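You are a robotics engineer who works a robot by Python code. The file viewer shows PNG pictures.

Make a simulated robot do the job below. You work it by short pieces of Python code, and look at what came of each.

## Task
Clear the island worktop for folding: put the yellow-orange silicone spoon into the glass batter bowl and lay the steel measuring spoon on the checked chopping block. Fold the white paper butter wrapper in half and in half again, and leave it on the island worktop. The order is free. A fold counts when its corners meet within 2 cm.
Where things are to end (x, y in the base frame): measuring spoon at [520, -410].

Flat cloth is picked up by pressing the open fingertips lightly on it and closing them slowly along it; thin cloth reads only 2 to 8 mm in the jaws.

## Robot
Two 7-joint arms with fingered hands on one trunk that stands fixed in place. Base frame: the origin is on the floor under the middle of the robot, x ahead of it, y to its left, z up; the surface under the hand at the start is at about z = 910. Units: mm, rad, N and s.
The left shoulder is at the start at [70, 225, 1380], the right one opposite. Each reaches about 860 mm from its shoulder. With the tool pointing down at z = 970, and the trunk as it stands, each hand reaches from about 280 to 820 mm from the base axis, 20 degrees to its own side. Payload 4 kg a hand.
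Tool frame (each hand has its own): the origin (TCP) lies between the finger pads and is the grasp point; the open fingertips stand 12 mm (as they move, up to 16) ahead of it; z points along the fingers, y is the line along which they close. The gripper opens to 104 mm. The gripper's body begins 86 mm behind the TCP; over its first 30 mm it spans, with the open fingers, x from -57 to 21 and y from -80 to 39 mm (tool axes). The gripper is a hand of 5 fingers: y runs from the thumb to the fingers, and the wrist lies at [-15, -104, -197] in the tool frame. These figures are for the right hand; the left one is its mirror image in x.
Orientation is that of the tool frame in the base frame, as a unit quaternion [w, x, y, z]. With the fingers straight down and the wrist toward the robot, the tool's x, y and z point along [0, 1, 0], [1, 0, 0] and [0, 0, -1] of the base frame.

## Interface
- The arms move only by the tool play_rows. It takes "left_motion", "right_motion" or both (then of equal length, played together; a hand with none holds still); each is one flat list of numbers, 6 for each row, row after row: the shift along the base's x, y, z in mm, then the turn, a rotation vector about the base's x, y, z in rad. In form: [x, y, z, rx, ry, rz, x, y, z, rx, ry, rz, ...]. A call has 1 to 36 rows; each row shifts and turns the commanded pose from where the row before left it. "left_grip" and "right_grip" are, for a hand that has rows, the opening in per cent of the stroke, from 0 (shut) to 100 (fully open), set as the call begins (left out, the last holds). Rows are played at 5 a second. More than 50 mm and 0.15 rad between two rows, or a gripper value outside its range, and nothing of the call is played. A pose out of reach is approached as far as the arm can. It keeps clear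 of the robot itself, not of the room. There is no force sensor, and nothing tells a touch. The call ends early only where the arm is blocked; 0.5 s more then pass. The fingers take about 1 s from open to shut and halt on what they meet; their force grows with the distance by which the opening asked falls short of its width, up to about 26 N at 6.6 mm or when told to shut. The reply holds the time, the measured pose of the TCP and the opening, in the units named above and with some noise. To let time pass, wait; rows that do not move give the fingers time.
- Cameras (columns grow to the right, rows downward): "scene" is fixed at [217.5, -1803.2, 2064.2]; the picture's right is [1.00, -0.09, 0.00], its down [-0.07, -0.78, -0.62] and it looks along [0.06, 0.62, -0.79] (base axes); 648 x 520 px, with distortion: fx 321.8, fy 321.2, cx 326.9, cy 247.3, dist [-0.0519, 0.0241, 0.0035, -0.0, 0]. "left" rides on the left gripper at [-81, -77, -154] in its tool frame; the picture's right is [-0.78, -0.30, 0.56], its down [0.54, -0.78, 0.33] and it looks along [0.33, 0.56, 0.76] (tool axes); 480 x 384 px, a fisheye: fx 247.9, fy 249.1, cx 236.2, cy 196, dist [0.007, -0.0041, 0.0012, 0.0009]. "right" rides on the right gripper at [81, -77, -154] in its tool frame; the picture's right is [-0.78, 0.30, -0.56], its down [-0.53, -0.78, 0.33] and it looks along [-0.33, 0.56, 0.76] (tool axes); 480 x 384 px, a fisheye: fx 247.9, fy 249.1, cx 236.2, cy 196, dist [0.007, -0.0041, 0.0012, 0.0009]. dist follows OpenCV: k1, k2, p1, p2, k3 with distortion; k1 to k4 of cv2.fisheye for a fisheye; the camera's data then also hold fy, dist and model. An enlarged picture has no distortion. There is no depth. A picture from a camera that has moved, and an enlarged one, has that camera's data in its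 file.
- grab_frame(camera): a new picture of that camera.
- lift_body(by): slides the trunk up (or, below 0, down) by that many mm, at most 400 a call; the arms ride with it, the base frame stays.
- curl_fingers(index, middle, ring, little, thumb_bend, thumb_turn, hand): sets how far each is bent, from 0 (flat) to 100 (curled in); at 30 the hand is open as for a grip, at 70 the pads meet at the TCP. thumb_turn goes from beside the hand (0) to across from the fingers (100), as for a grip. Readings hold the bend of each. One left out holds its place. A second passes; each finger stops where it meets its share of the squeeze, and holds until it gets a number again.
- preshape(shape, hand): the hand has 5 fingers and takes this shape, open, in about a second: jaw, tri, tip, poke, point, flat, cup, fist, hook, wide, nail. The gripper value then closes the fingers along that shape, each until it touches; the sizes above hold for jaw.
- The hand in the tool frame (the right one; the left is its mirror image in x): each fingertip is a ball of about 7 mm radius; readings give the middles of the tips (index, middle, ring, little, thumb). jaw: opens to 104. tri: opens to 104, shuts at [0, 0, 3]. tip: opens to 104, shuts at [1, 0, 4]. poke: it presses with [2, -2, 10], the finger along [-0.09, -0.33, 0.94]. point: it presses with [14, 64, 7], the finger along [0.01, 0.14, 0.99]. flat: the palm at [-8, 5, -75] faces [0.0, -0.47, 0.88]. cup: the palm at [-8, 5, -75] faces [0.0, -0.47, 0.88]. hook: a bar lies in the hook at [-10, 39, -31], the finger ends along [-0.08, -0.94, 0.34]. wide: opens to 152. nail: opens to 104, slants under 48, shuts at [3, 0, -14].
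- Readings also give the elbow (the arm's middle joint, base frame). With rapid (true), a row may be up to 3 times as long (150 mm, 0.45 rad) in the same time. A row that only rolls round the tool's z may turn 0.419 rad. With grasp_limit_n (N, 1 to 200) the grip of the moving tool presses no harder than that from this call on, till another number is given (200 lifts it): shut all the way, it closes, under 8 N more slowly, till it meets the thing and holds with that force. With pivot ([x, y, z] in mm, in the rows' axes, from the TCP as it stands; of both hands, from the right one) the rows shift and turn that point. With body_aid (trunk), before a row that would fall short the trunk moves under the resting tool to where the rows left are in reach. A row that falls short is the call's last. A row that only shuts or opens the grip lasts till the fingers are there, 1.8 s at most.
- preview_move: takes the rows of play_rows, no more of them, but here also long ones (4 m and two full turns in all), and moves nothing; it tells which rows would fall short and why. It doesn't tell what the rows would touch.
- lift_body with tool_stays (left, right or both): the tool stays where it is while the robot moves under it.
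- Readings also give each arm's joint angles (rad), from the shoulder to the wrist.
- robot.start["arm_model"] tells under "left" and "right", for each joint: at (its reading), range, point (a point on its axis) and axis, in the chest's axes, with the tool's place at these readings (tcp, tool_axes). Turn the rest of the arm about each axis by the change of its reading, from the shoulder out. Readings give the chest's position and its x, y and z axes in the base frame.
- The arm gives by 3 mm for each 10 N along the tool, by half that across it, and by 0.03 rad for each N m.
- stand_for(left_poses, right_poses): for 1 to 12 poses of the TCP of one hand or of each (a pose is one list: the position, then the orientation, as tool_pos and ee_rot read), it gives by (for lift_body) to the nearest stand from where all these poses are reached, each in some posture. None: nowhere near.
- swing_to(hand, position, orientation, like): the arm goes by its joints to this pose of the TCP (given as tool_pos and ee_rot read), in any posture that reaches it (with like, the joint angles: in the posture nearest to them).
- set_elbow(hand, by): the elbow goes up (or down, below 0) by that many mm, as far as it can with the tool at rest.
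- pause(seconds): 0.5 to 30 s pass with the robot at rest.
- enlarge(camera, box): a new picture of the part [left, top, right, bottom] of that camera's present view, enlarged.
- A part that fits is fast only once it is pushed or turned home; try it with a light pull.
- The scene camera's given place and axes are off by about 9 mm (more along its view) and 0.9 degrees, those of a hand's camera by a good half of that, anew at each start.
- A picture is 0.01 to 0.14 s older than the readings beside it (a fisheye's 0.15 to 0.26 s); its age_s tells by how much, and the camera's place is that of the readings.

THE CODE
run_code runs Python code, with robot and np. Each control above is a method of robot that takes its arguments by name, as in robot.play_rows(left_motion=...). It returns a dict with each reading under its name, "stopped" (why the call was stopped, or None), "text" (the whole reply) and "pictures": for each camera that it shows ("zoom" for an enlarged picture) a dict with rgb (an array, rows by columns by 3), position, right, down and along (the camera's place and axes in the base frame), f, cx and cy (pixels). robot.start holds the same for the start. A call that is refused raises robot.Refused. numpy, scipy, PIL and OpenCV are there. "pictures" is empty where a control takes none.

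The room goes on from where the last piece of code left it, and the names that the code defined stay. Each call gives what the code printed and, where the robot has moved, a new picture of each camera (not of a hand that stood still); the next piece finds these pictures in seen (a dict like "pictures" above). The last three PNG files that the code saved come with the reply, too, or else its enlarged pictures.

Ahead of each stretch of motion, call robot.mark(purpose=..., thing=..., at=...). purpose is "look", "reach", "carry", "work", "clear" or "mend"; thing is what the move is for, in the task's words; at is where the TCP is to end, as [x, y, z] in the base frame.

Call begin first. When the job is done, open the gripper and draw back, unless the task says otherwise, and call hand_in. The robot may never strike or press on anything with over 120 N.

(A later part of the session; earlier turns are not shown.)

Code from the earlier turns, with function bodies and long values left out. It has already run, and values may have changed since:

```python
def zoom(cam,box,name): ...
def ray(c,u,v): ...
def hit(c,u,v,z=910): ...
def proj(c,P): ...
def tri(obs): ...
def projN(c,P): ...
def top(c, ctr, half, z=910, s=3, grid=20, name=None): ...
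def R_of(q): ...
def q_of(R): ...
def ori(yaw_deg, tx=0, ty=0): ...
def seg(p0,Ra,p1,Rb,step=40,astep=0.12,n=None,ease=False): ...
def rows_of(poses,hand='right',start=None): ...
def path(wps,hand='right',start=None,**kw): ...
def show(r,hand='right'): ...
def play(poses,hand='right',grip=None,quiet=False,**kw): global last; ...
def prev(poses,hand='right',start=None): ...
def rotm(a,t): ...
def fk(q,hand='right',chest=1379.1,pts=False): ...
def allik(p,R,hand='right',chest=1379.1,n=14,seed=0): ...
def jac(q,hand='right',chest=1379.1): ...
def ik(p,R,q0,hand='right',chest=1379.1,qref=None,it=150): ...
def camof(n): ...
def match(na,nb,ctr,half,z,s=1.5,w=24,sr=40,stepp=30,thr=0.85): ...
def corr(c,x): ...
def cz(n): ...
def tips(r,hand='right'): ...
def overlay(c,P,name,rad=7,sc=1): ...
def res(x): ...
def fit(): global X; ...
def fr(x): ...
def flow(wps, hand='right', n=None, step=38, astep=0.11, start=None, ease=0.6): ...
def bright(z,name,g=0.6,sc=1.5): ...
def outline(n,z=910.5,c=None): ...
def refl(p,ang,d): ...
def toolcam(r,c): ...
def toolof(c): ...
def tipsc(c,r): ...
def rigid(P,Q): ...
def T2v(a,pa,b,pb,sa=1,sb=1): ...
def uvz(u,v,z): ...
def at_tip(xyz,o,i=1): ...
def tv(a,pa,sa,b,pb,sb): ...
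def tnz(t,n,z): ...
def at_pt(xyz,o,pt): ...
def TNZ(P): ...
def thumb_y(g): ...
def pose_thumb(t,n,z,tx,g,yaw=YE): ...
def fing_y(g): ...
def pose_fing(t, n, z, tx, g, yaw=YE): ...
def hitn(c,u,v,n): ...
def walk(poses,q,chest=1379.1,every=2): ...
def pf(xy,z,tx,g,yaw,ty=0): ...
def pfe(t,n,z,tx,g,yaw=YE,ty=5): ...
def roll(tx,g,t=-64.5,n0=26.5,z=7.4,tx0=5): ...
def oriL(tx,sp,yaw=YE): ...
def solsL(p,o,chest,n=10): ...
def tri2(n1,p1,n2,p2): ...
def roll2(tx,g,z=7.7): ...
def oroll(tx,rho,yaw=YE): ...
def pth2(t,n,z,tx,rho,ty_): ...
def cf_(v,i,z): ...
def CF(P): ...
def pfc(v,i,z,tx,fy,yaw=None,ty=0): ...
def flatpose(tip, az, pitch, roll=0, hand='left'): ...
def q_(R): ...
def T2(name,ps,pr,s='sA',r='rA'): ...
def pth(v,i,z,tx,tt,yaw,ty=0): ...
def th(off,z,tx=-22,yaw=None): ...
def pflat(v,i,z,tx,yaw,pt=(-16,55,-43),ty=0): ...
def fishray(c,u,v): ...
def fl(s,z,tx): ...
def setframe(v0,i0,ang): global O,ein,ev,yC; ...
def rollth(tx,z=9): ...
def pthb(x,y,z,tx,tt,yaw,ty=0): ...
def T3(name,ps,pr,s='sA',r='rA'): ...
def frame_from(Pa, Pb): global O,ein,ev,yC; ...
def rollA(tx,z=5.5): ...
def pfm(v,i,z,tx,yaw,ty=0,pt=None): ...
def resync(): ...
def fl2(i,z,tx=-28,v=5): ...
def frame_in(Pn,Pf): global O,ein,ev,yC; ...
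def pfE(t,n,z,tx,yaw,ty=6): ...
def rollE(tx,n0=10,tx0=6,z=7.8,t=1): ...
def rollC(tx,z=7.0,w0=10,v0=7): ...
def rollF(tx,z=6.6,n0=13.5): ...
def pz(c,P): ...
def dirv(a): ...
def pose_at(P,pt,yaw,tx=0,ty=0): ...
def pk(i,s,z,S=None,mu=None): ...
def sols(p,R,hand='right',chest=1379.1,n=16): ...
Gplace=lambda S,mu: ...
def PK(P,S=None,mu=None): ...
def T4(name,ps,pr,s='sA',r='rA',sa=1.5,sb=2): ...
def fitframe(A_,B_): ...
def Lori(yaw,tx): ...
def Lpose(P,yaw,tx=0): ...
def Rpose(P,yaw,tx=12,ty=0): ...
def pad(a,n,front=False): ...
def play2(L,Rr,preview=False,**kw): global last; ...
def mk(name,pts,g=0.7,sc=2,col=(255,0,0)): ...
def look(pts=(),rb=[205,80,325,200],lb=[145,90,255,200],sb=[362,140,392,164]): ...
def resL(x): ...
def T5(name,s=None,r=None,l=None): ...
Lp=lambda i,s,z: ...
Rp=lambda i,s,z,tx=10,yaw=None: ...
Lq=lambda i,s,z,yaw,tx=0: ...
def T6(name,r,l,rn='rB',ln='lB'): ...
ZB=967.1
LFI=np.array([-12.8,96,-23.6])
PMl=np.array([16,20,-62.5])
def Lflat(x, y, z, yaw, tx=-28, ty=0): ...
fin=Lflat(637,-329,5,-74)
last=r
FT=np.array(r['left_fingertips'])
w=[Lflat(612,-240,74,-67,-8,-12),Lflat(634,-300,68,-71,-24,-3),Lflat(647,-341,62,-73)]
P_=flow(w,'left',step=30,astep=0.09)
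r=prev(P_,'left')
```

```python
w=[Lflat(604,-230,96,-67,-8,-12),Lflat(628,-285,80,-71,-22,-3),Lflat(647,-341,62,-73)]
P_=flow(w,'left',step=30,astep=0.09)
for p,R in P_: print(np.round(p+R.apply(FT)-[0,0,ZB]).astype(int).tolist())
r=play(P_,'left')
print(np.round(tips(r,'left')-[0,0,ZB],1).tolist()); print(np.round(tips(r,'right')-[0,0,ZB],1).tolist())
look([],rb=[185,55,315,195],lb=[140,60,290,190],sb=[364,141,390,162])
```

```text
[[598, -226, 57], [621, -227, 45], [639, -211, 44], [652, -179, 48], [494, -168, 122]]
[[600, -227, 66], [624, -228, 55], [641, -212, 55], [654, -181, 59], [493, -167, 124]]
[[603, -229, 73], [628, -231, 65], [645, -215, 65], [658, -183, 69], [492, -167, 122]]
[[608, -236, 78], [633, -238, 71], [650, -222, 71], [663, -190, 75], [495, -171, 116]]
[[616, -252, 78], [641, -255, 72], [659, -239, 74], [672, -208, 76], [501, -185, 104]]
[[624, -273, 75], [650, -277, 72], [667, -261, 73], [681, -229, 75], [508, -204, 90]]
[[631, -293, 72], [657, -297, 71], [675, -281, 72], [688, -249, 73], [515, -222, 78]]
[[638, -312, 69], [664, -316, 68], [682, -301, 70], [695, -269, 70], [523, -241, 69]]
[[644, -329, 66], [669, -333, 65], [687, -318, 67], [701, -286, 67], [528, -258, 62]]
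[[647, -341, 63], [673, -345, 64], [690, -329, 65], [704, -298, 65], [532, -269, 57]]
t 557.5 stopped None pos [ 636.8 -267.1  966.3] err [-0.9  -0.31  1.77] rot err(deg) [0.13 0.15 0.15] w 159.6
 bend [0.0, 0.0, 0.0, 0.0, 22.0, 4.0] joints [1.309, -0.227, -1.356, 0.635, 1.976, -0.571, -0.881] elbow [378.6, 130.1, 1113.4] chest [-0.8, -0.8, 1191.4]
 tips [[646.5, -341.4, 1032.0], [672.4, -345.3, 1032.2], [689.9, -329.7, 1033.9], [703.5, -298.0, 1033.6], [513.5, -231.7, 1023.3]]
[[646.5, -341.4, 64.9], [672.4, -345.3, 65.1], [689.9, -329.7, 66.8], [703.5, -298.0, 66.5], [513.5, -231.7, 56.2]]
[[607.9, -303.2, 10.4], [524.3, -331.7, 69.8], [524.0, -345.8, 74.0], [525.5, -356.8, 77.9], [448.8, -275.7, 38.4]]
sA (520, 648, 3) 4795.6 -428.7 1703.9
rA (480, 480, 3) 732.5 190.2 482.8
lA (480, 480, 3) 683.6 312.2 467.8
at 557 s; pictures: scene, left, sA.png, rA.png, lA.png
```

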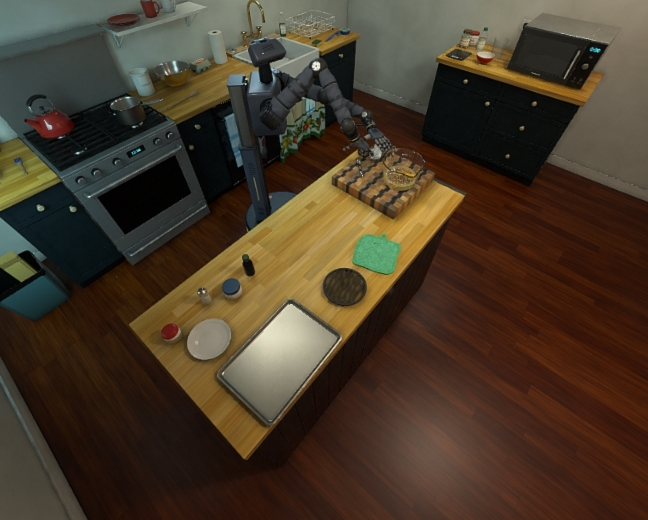

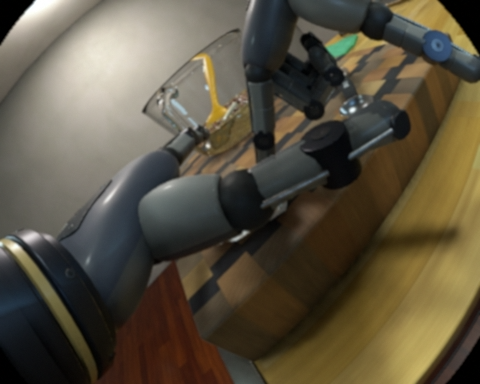

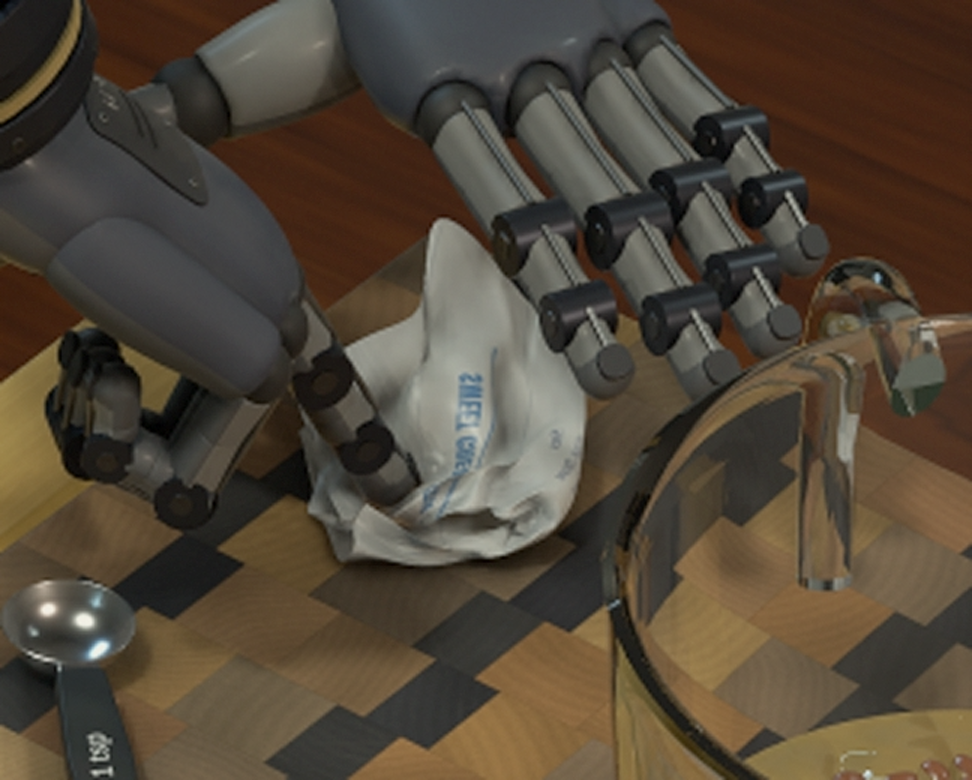

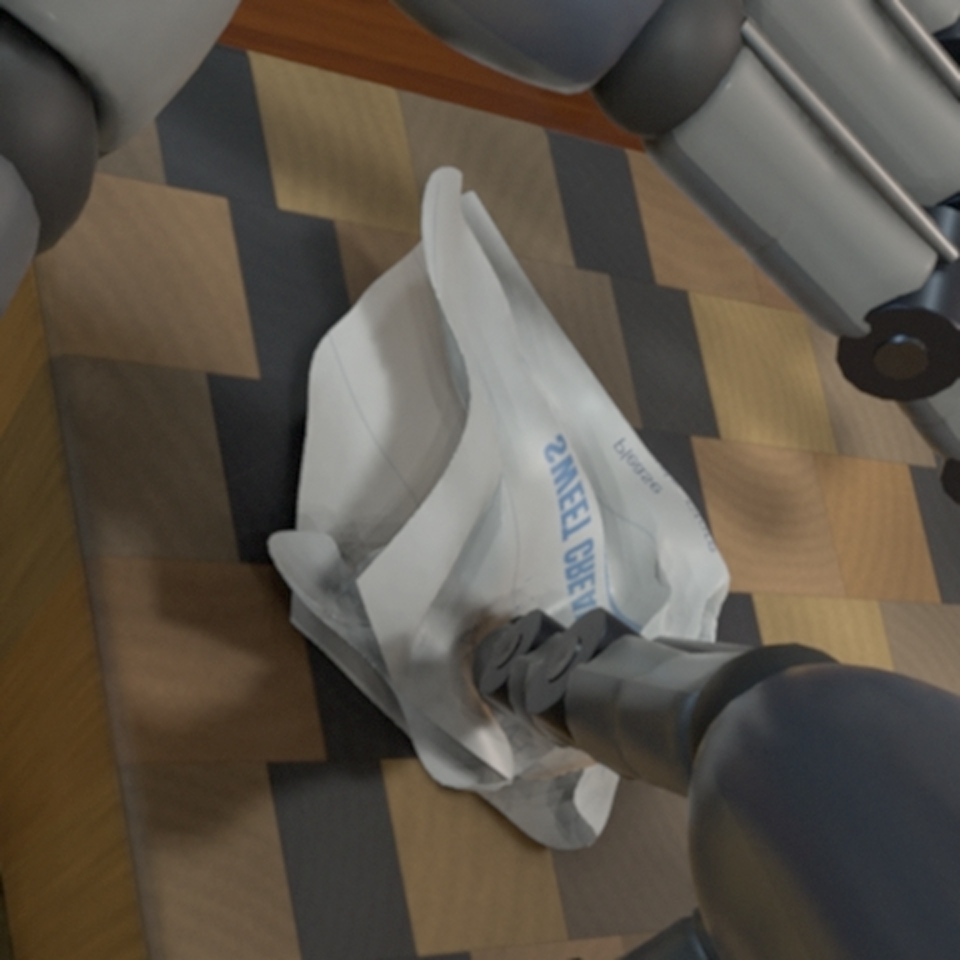

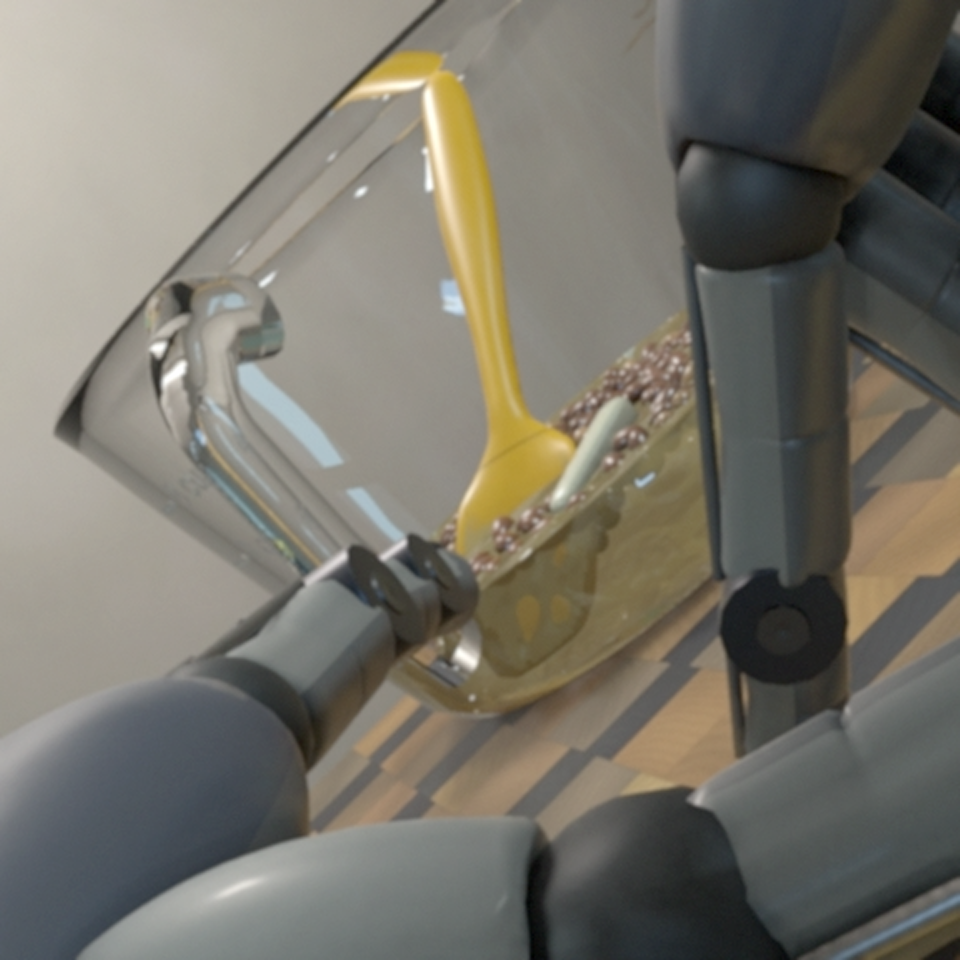

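```python
w=[Lflat(645,-340,54,-73),Lflat(640,-335,45,-73),Lflat(637,-331,36,-73.5),Lflat(636,-329,29,-74)]
r=play(w,'left')
look([],rb=[185,55,315,195],lb=[170,150,330,290],sb=[364,141,390,162])
```

```text
t 558.5 stopped None pos [ 628.7 -252.9  932.9] err [0.71 1.74 1.37] rot err(deg) [ 0.07 -0.    0.11] w 159.6
 bend [0.0, 0.0, 0.0, 0.0, 22.0, 4.0] joints [1.251, -0.168, -1.388, 0.71, 2.004, -0.536, -0.93] elbow [376.0, 150.4, 1093.0] chest [1.0, -0.6, 1191.0]
 tips [[636.9, -327.3, 998.7], [662.7, -331.6, 999.0], [680.5, -316.3, 1000.7], [694.7, -285.0, 1000.4], [505.9, -215.2, 989.5]]
sA (520, 648, 3) 4795.6 -428.7 1703.9
rA (480, 480, 3) 732.5 190.2 482.8
lA (480, 480, 3) 680.6 195.3 164.7
at 559 s; pictures: scene, left, sA.png, rA.png, lA.png
```

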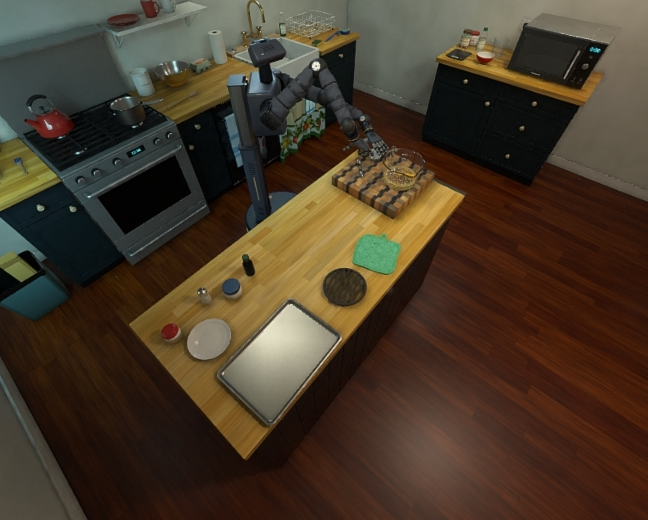

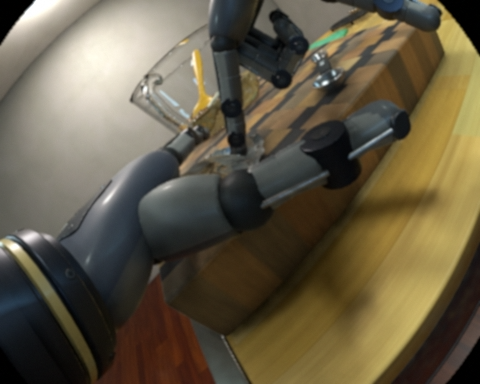

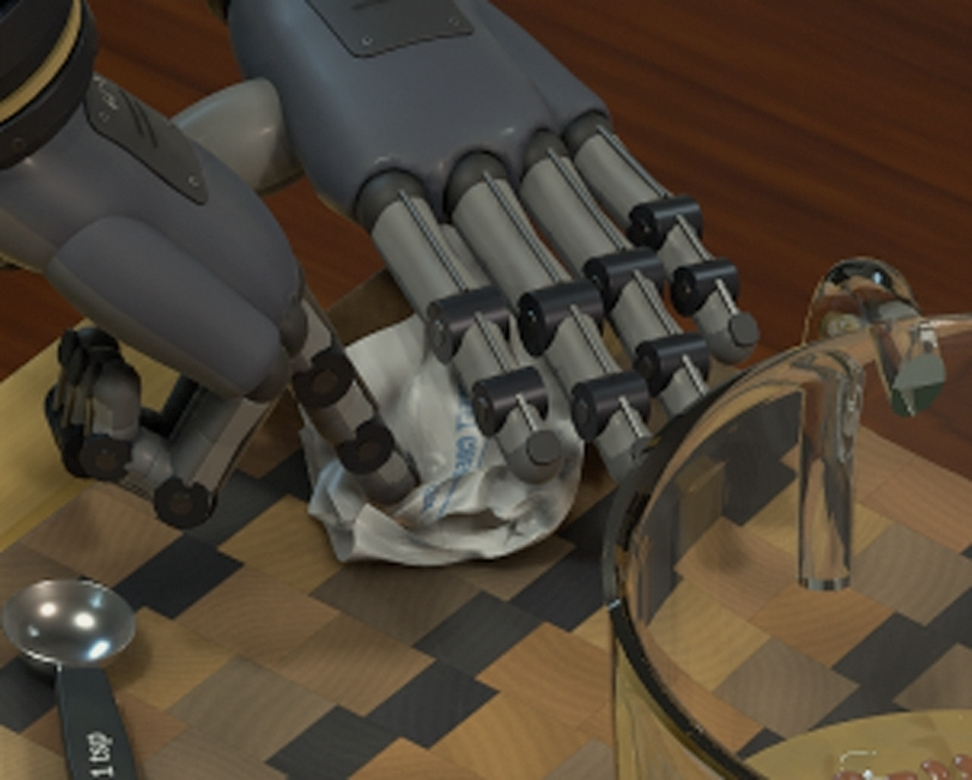

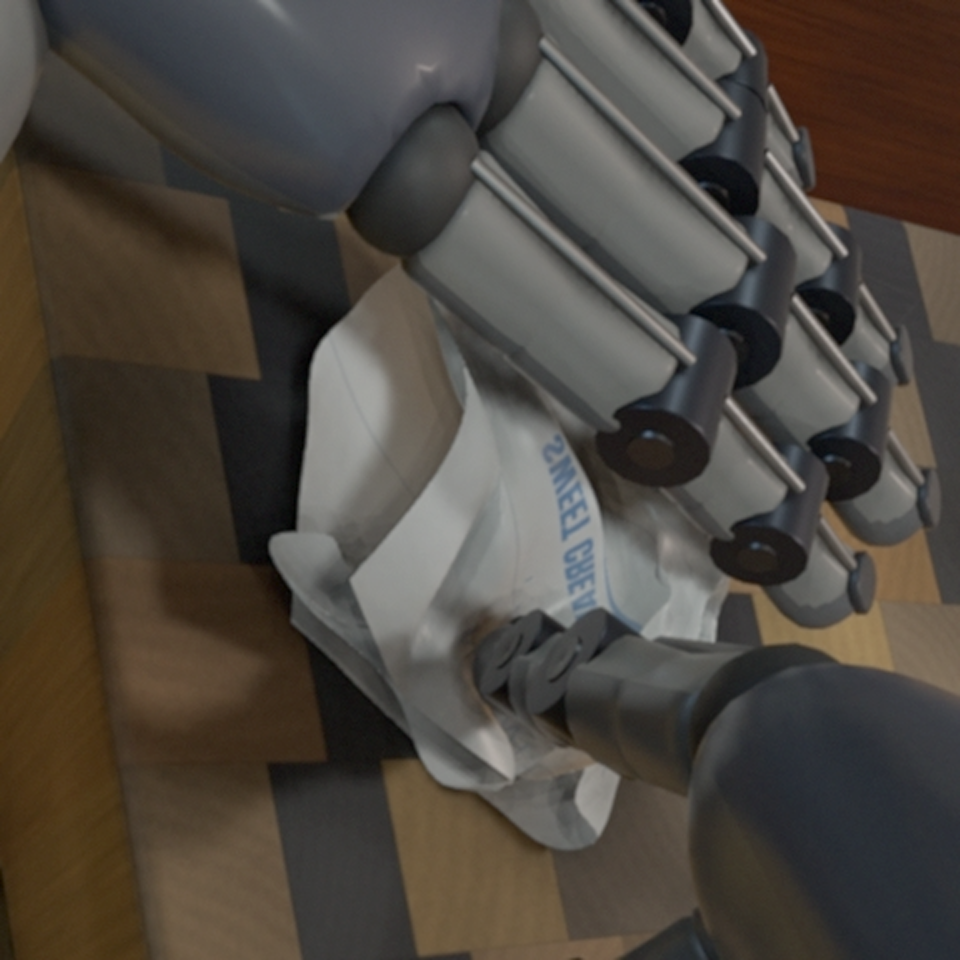

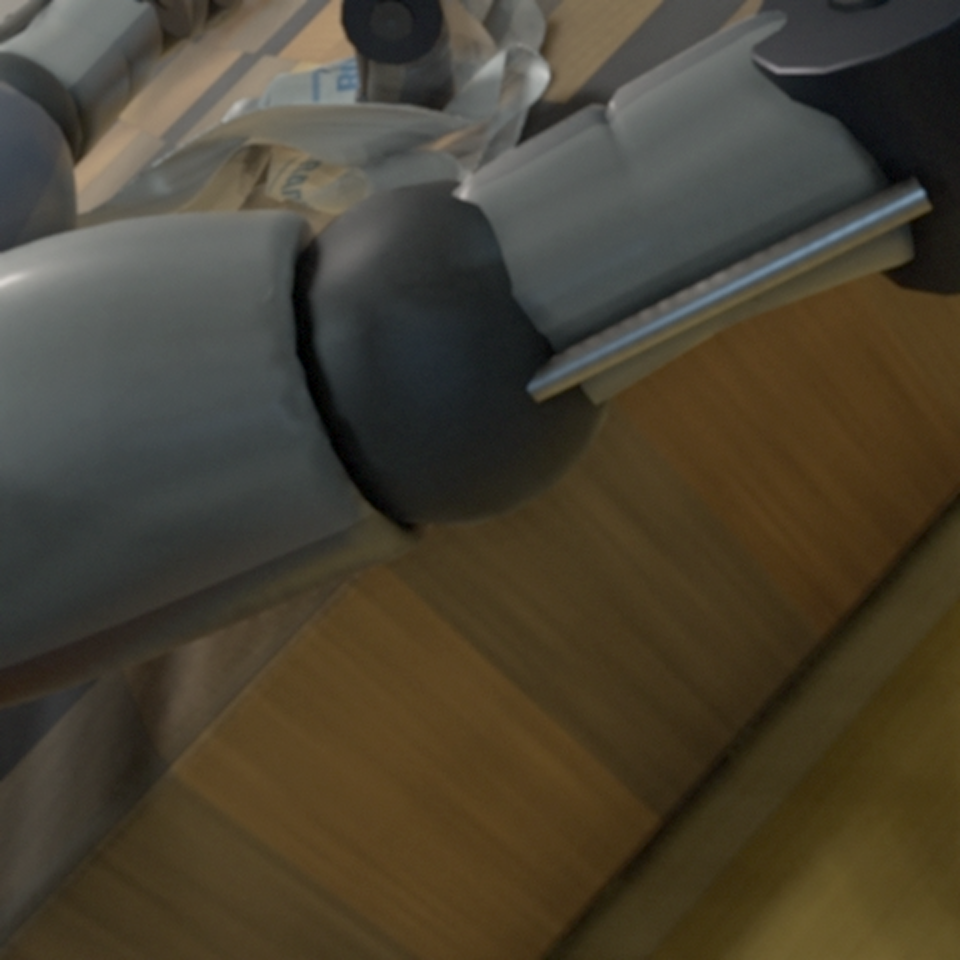

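```python
look([],rb=[225,65,285,125],lb=[165,130,275,200],sb=[371,143,384,154])
```

```text
sA (520, 648, 3) 4795.6 -436.4 1748.9
rA (480, 480, 3) 1629.3 101.2 957.2
lA (480, 480, 3) 1035.0 312.8 375.6
at 559 s; pictures: sA.png, rA.png, lA.png
```

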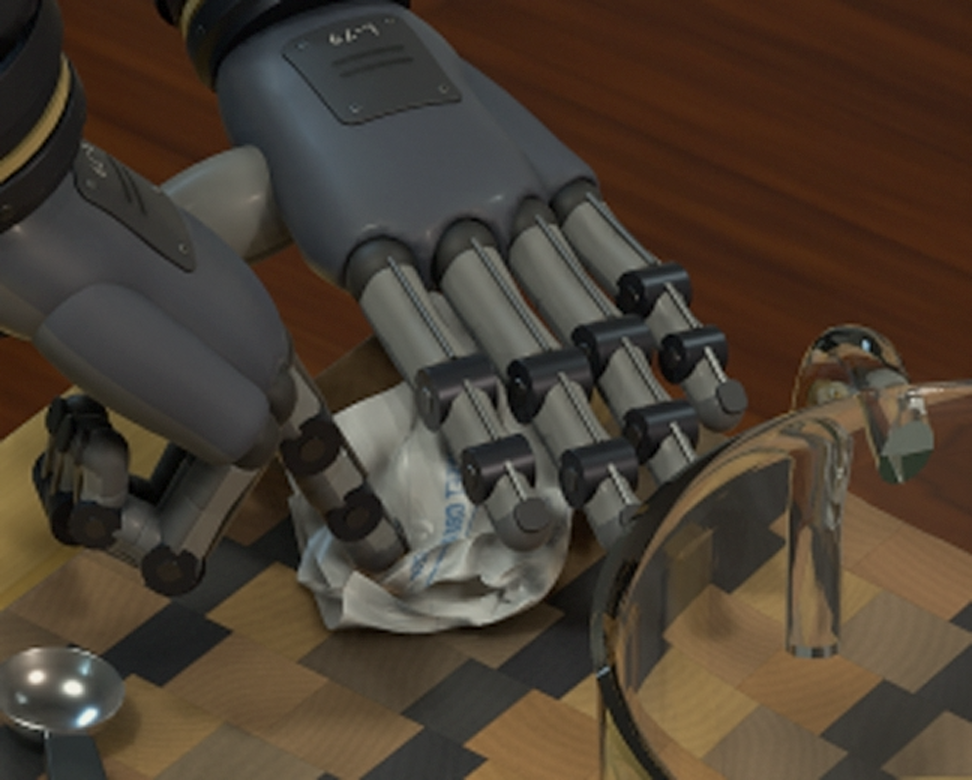

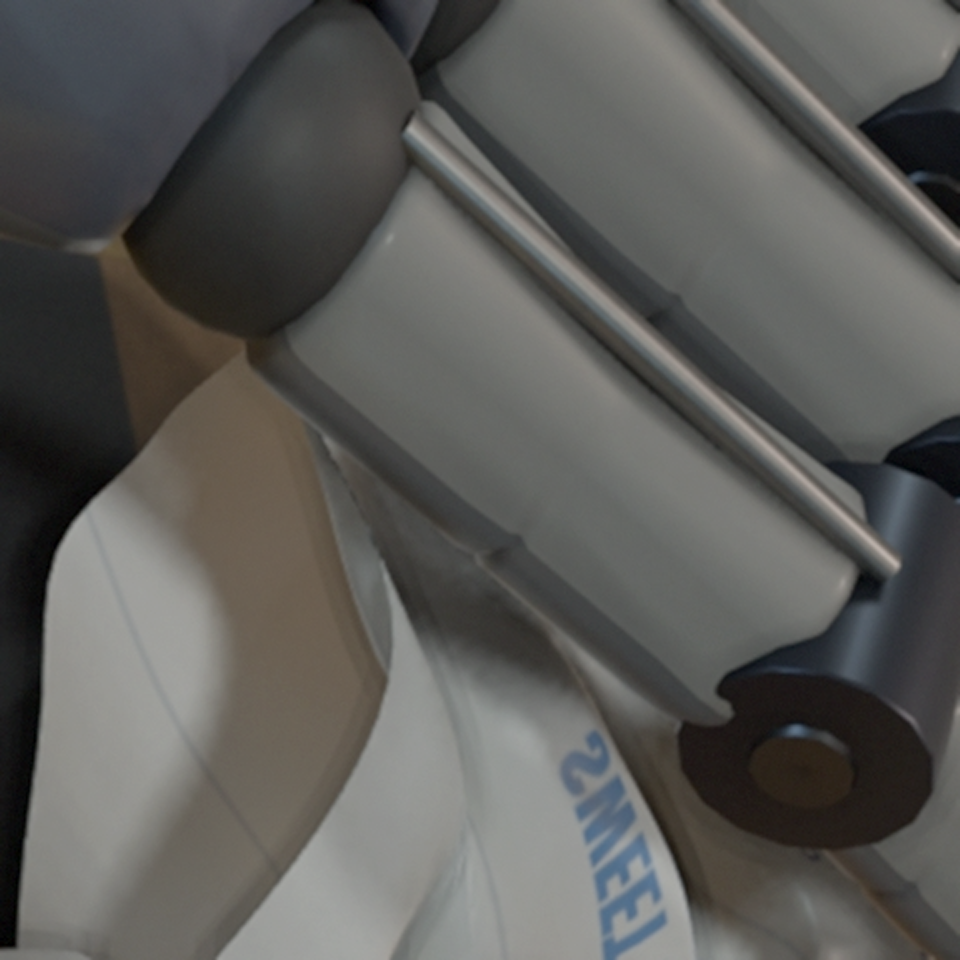

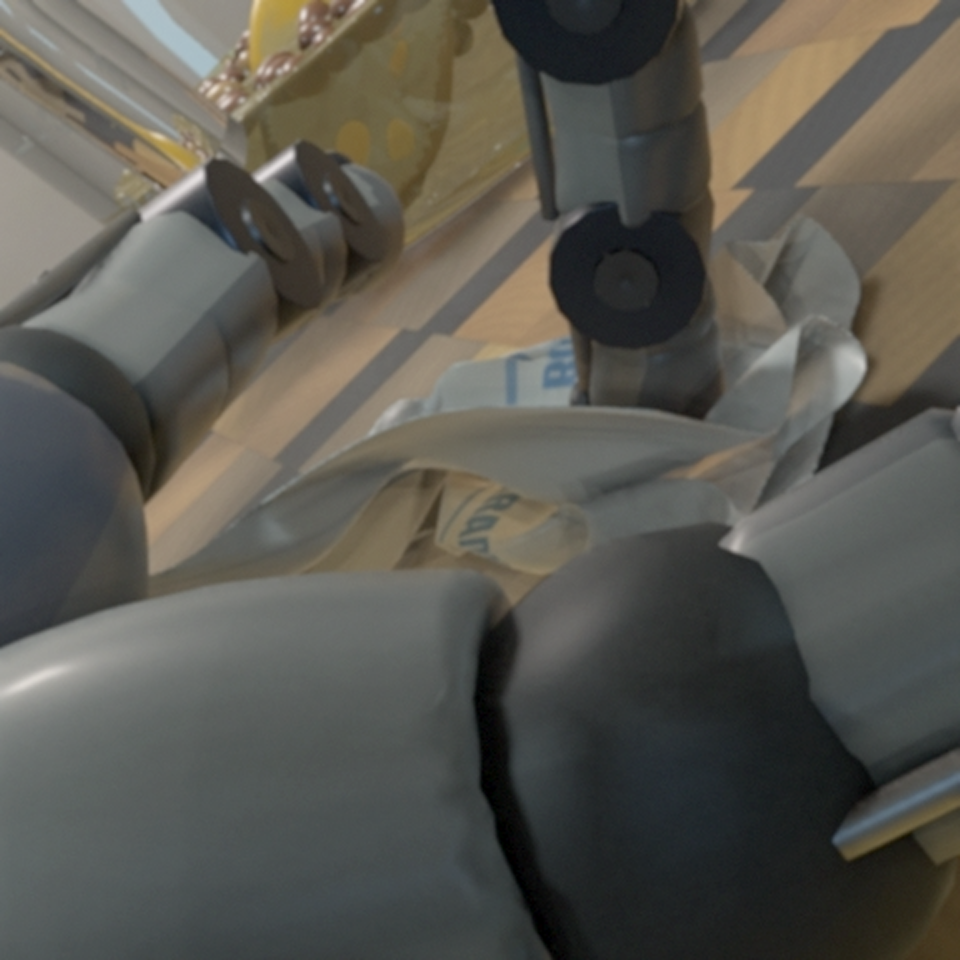

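```python
w=[Lflat(636,-329,22,-74),Lflat(636,-329.5,16,-74),Lflat(636,-330,11,-74),Lflat(636,-330,8,-74),Lflat(636,-330,6,-74),Lflat(636,-330,6,-74)]
r=play(w,'left')
print(np.round(tips(r,'left')-[0,0,ZB],1).tolist()); print(np.round(tips(r,'right')-[0,0,ZB],1).tolist())
look([],rb=[185,55,315,195],lb=[165,110,285,200],sb=[364,141,390,162])
```

```text
t 560.0 stopped None pos [ 627.8 -254.1  911.8] err [-0.19  1.54  3.27] rot err(deg) [-0.4  -0.04  0.22] w 160.6
 bend [0.0, 0.0, 0.0, 0.0, 22.0, 4.0] joints [1.213, -0.197, -1.379, 0.639, 2.07, -0.531, -1.044] elbow [371.1, 141.6, 1084.7] chest [0.1, -0.5, 1192.6]
 tips [[637.6, -328.3, 983.5], [661.8, -331.6, 980.1], [679.7, -316.9, 980.1], [693.8, -285.5, 979.6], [504.9, -216.1, 968.0]]
[[637.6, -328.3, 16.4], [661.8, -331.6, 13.0], [679.7, -316.9, 13.0], [693.8, -285.5, 12.5], [504.9, -216.1, 0.9]]
[[606.5, -303.4, 10.0], [524.2, -331.4, 69.5], [523.9, -345.5, 73.7], [525.3, -356.5, 77.7], [448.5, -275.5, 38.3]]
sA (520, 648, 3) 4795.6 -428.7 1703.9
rA (480, 480, 3) 732.5 190.2 482.8
lA (480, 480, 3) 931.5 286.3 404.4
at 560 s; pictures: scene, left, sA.png, rA.png, lA.png
```

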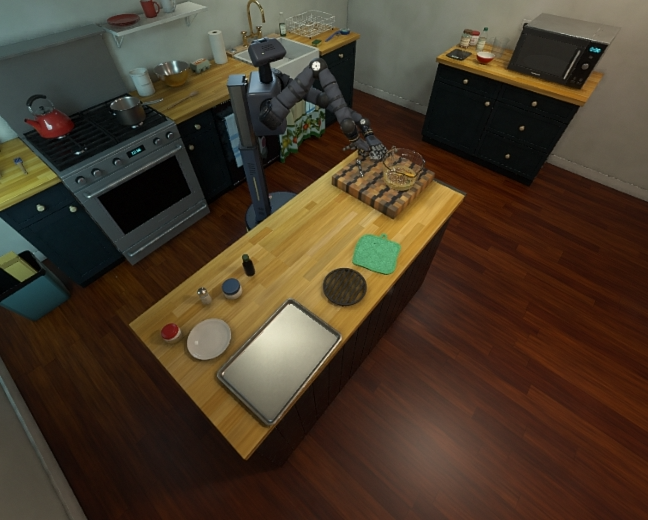

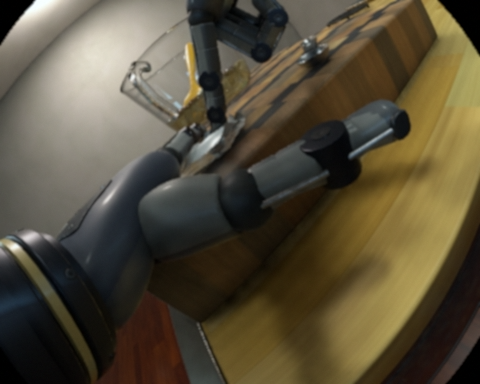

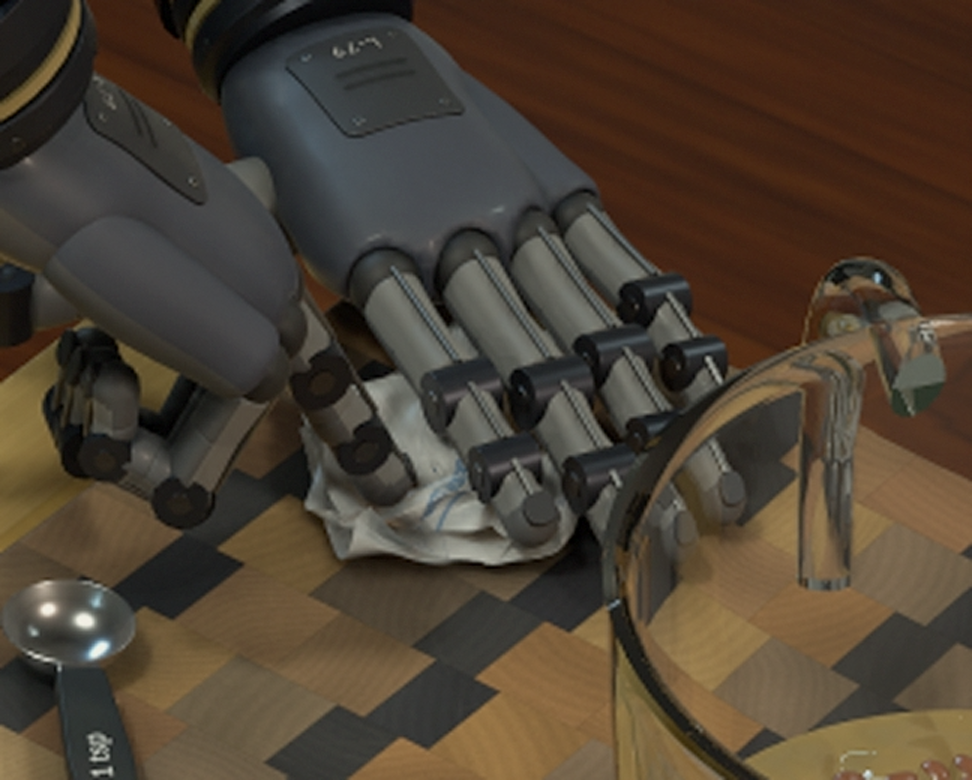

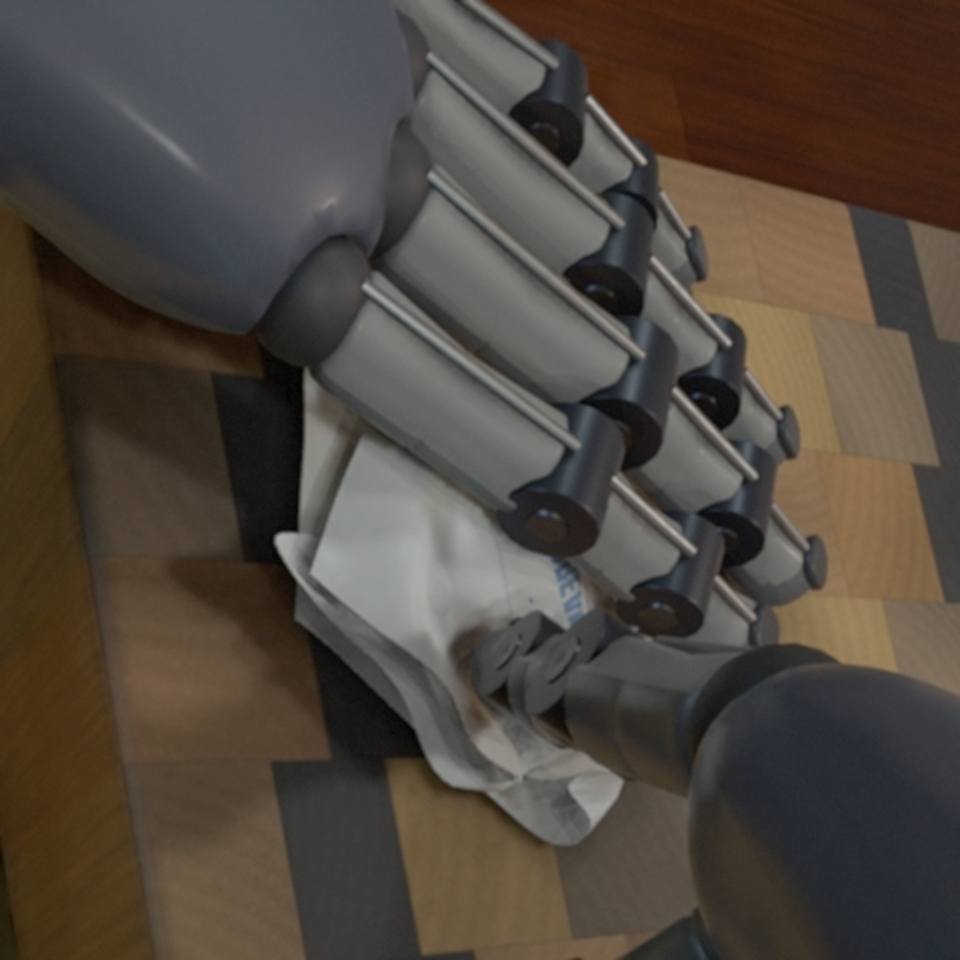

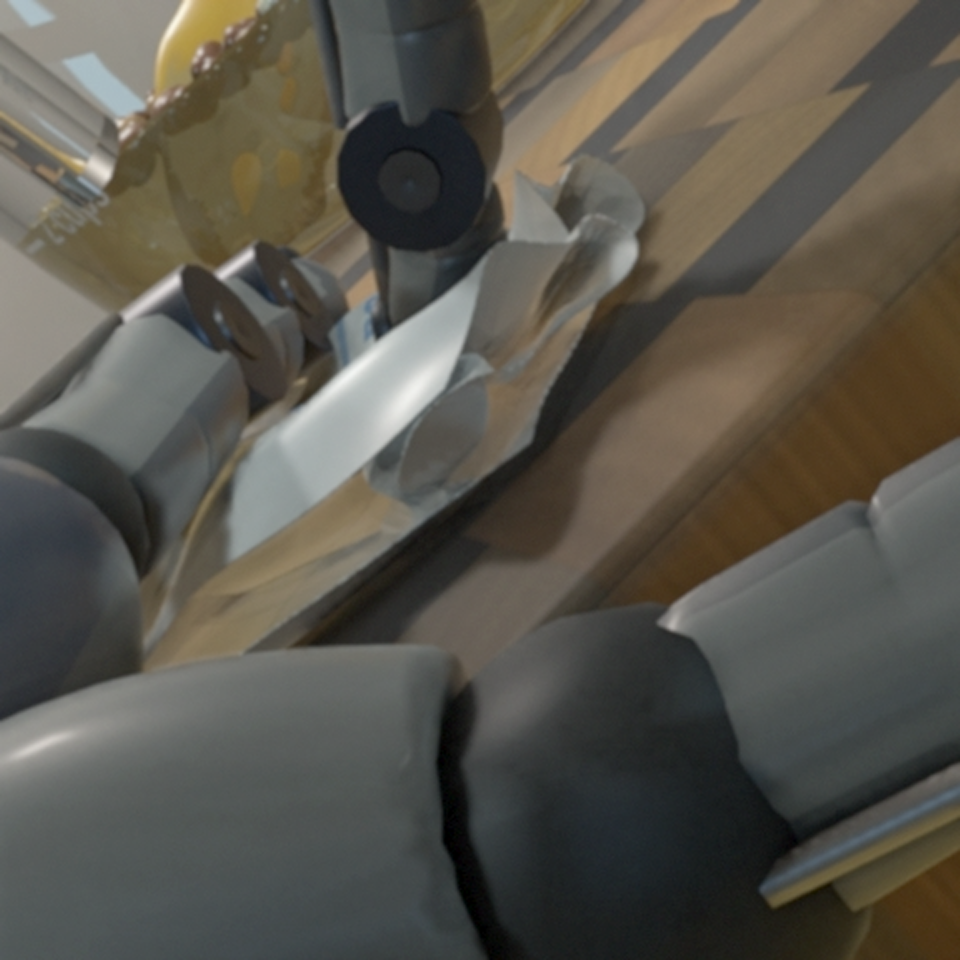

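```python
w=[Lflat(636,-330,4.5,-74,-27.5),Lflat(636,-330,4.0,-74,-27)]
r=play(w,'left')
print(np.round(tips(r,'left')-[0,0,ZB],1).tolist())
r=robot.pause(seconds=12); last=r
print(np.round(tips(r,'left')-[0,0,ZB],1).tolist()); print(np.round(tips(r,'right')-[0,0,ZB],1).tolist())
look([],rb=[185,85,295,195],lb=[185,110,265,180],sb=[364,141,390,162])
```

```text
t 560.8 stopped None pos [ 627.2 -255.8  910.3] err [-0.48 -1.25  3.97] rot err(deg) [-0.92 -0.11  0.31] w 160.7
 bend [0.0, 0.0, 0.0, 0.0, 22.0, 4.0] joints [1.216, -0.201, -1.388, 0.635, 2.063, -0.534, -1.031] elbow [370.9, 140.9, 1083.4] chest [-0.1, -0.3, 1192.6]
 tips [[637.4, -330.5, 981.4], [661.7, -333.2, 978.3], [679.4, -319.0, 978.0], [693.5, -287.6, 977.6], [504.4, -218.5, 967.3]]
[[637.4, -330.5, 14.3], [661.7, -333.2, 11.2], [679.4, -319.0, 10.9], [693.5, -287.6, 10.5], [504.4, -218.5, 0.2]]
[[635.9, -330.3, 11.7], [659.4, -334.5, 8.8], [678.0, -319.0, 8.3], [692.2, -287.6, 8.1], [503.4, -217.6, -1.5]]
[[606.4, -303.3, 10.1], [524.1, -331.3, 69.6], [523.8, -345.4, 73.8], [525.2, -356.4, 77.8], [448.4, -275.4, 38.4]]
sA (520, 648, 3) 4795.6 -428.7 1703.9
rA (480, 480, 3) 992.6 222.5 483.4
lA (480, 480, 3) 1414.4 308.2 543.5
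at 573 s; pictures: scene, sA.png, rA.png, lA.png
```

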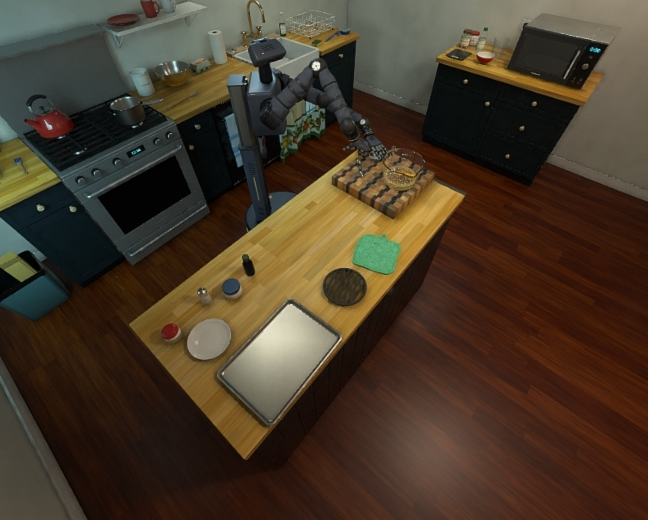

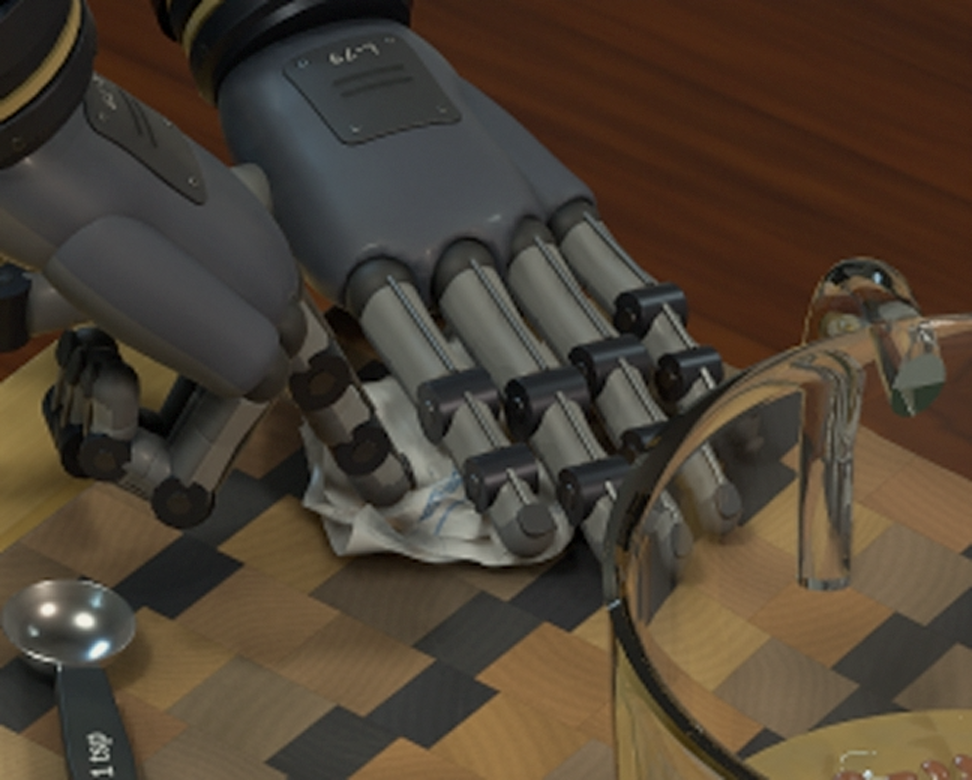

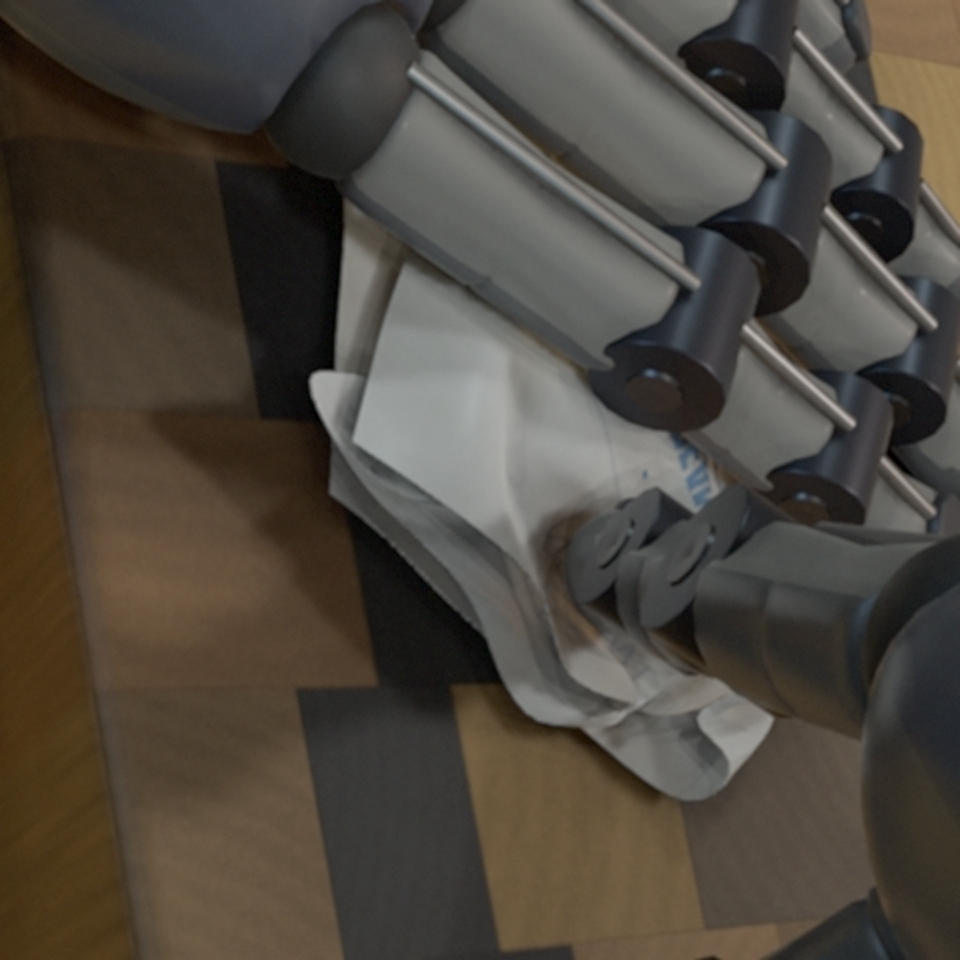

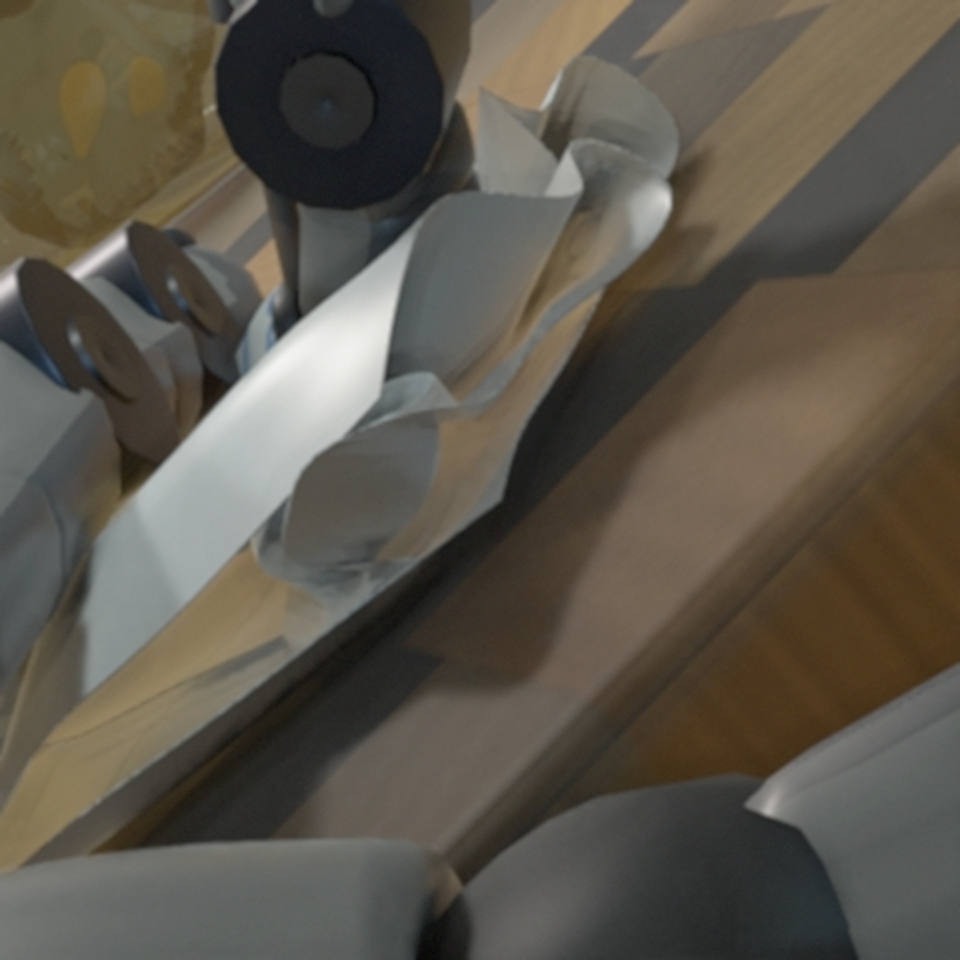

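```python
N_=T5('N',r=(353,441),l=(383,400))
I_=T5('I',r=(329,492),l=(502,499))
A_=T5('A',r=(313,375),l=(435,378))
T5('c1',r=(560,725),l=(668,190))
T5('c2',r=(700,797),l=(675,130))
T5('c3',r=(510,545),l=(440,198))
print(np.linalg.norm(N_-I_),np.linalg.norm(N_-A_),np.linalg.norm(A_-I_))
print(last['text'])
```

```text
N [ 593.5 -270.6  979.2] pk [ 77.  -43.9  12.1] [0.3 0.3]
I [ 593.2 -272.8  970.3] pk [ 77.  -41.7   3.2] [0.2 0.2]
A [ 589.6 -264.   982.2] pk [ 81.8 -49.9  15.1] [3.9 3.9]
c1 [ 590.6 -309.3  969.8] pk [74.4 -5.2  2.7] [0.2 0.2]
c2 [ 597.  -329.5  968. ] pk [65.3 14.   0.9] [0.6 0.6]
c3 [ 594.1 -290.2  982.3] pk [ 73.7 -24.6  15.2] [0.9 0.9]
9.22740180767667 8.221478427438578 15.224640721832108
time: 572.8
left_tool_pos: [625.9, -255.1, 908.2]
left_ee_rot: [0.236, 0.962, 0.136, 0.032]
left_gripper_width: 160.7
left_shape: fingers
left_bend: [0.0, 0.0, 0.0, 0.0, 22.0, 4.0]
left_fingertips: [[-11.4, 99.2, -27.9], [10.1, 107.2, -20.5], [32.2, 98.3, -24.6], [54.5, 75.0, -36.6], [-107.5, -35.6, -83.0]]
left_joint angles: [1.216, -0.199, -1.389, 0.637, 2.061, -0.534, -1.03]
left_elbow: [370.9, 140.9, 1083.4]
right_tool_pos: [520.4, -320.9, 978.2]
right_ee_rot: [-0.058, 0.673, 0.735, -0.063]
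right_gripper_width: 148.2
right_shape: fingers
right_bend: [9.0, 100.0, 100.0, 100.0, 21.0, 65.0]
right_fingertips: [[10.0, 86.1, -13.9], [-10.7, -7.3, -58.1], [-24.7, -9.5, -62.0], [-35.8, -9.7, -66.0], [51.7, -71.4, -15.3]]
right_joint angles: [2.293, -0.281, 2.494, 1.922, -1.525, -0.737, -1.621]
right_elbow: [321.4, -145.3, 1394.1]
trunk travel left (down, up): [-686.0, 254.0]
chest position: [-0.0, -0.5, 1192.6]
chest axes: [[1.0, 0.0, 0.0004], [0.0, 1.0, -0.0002], [-0.0004, 0.0002, 1.0]]
at 573 s; pictures: none, as the robot has not moved
```

```python
g=Rp(62,5,40)
robot.mark(purpose='clear',thing='white paper butter wrapper',at=[float(v) for v in g[0]])
w=[Rp(60,-13.5,13),Rp(60,-12,21),Rp(61,-4,33),g]
r=play(w,'right')
look([],rb=[185,85,295,195],lb=[185,110,265,180],sb=[364,141,390,162])
```

```text
t 574.0 stopped None pos [ 514.2 -338.1 1010.9] err [-1.31  0.47  1.42] rot err(deg) [ 0.03 -0.01 -0.04] w 148.2
 bend [9.0, 100.0, 100.0, 100.0, 21.0, 65.0] joints [2.423, -0.175, 2.541, 1.913, -1.733, -0.668, -1.539] elbow [299.0, -179.8, 1425.6] chest [0.2, -0.6, 1192.4]
 tips [[600.2, -320.3, 1009.3], [518.0, -348.5, 1069.4], [517.7, -362.6, 1073.6], [519.2, -373.6, 1077.6], [442.3, -292.5, 1038.4]]
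sA (520, 648, 3) 4795.6 -428.7 1703.9
rA (480, 480, 3) 992.6 222.5 483.4
lA (480, 480, 3) 1414.4 308.2 543.5
at 574 s; pictures: scene, right, sA.png, rA.png, lA.png
```

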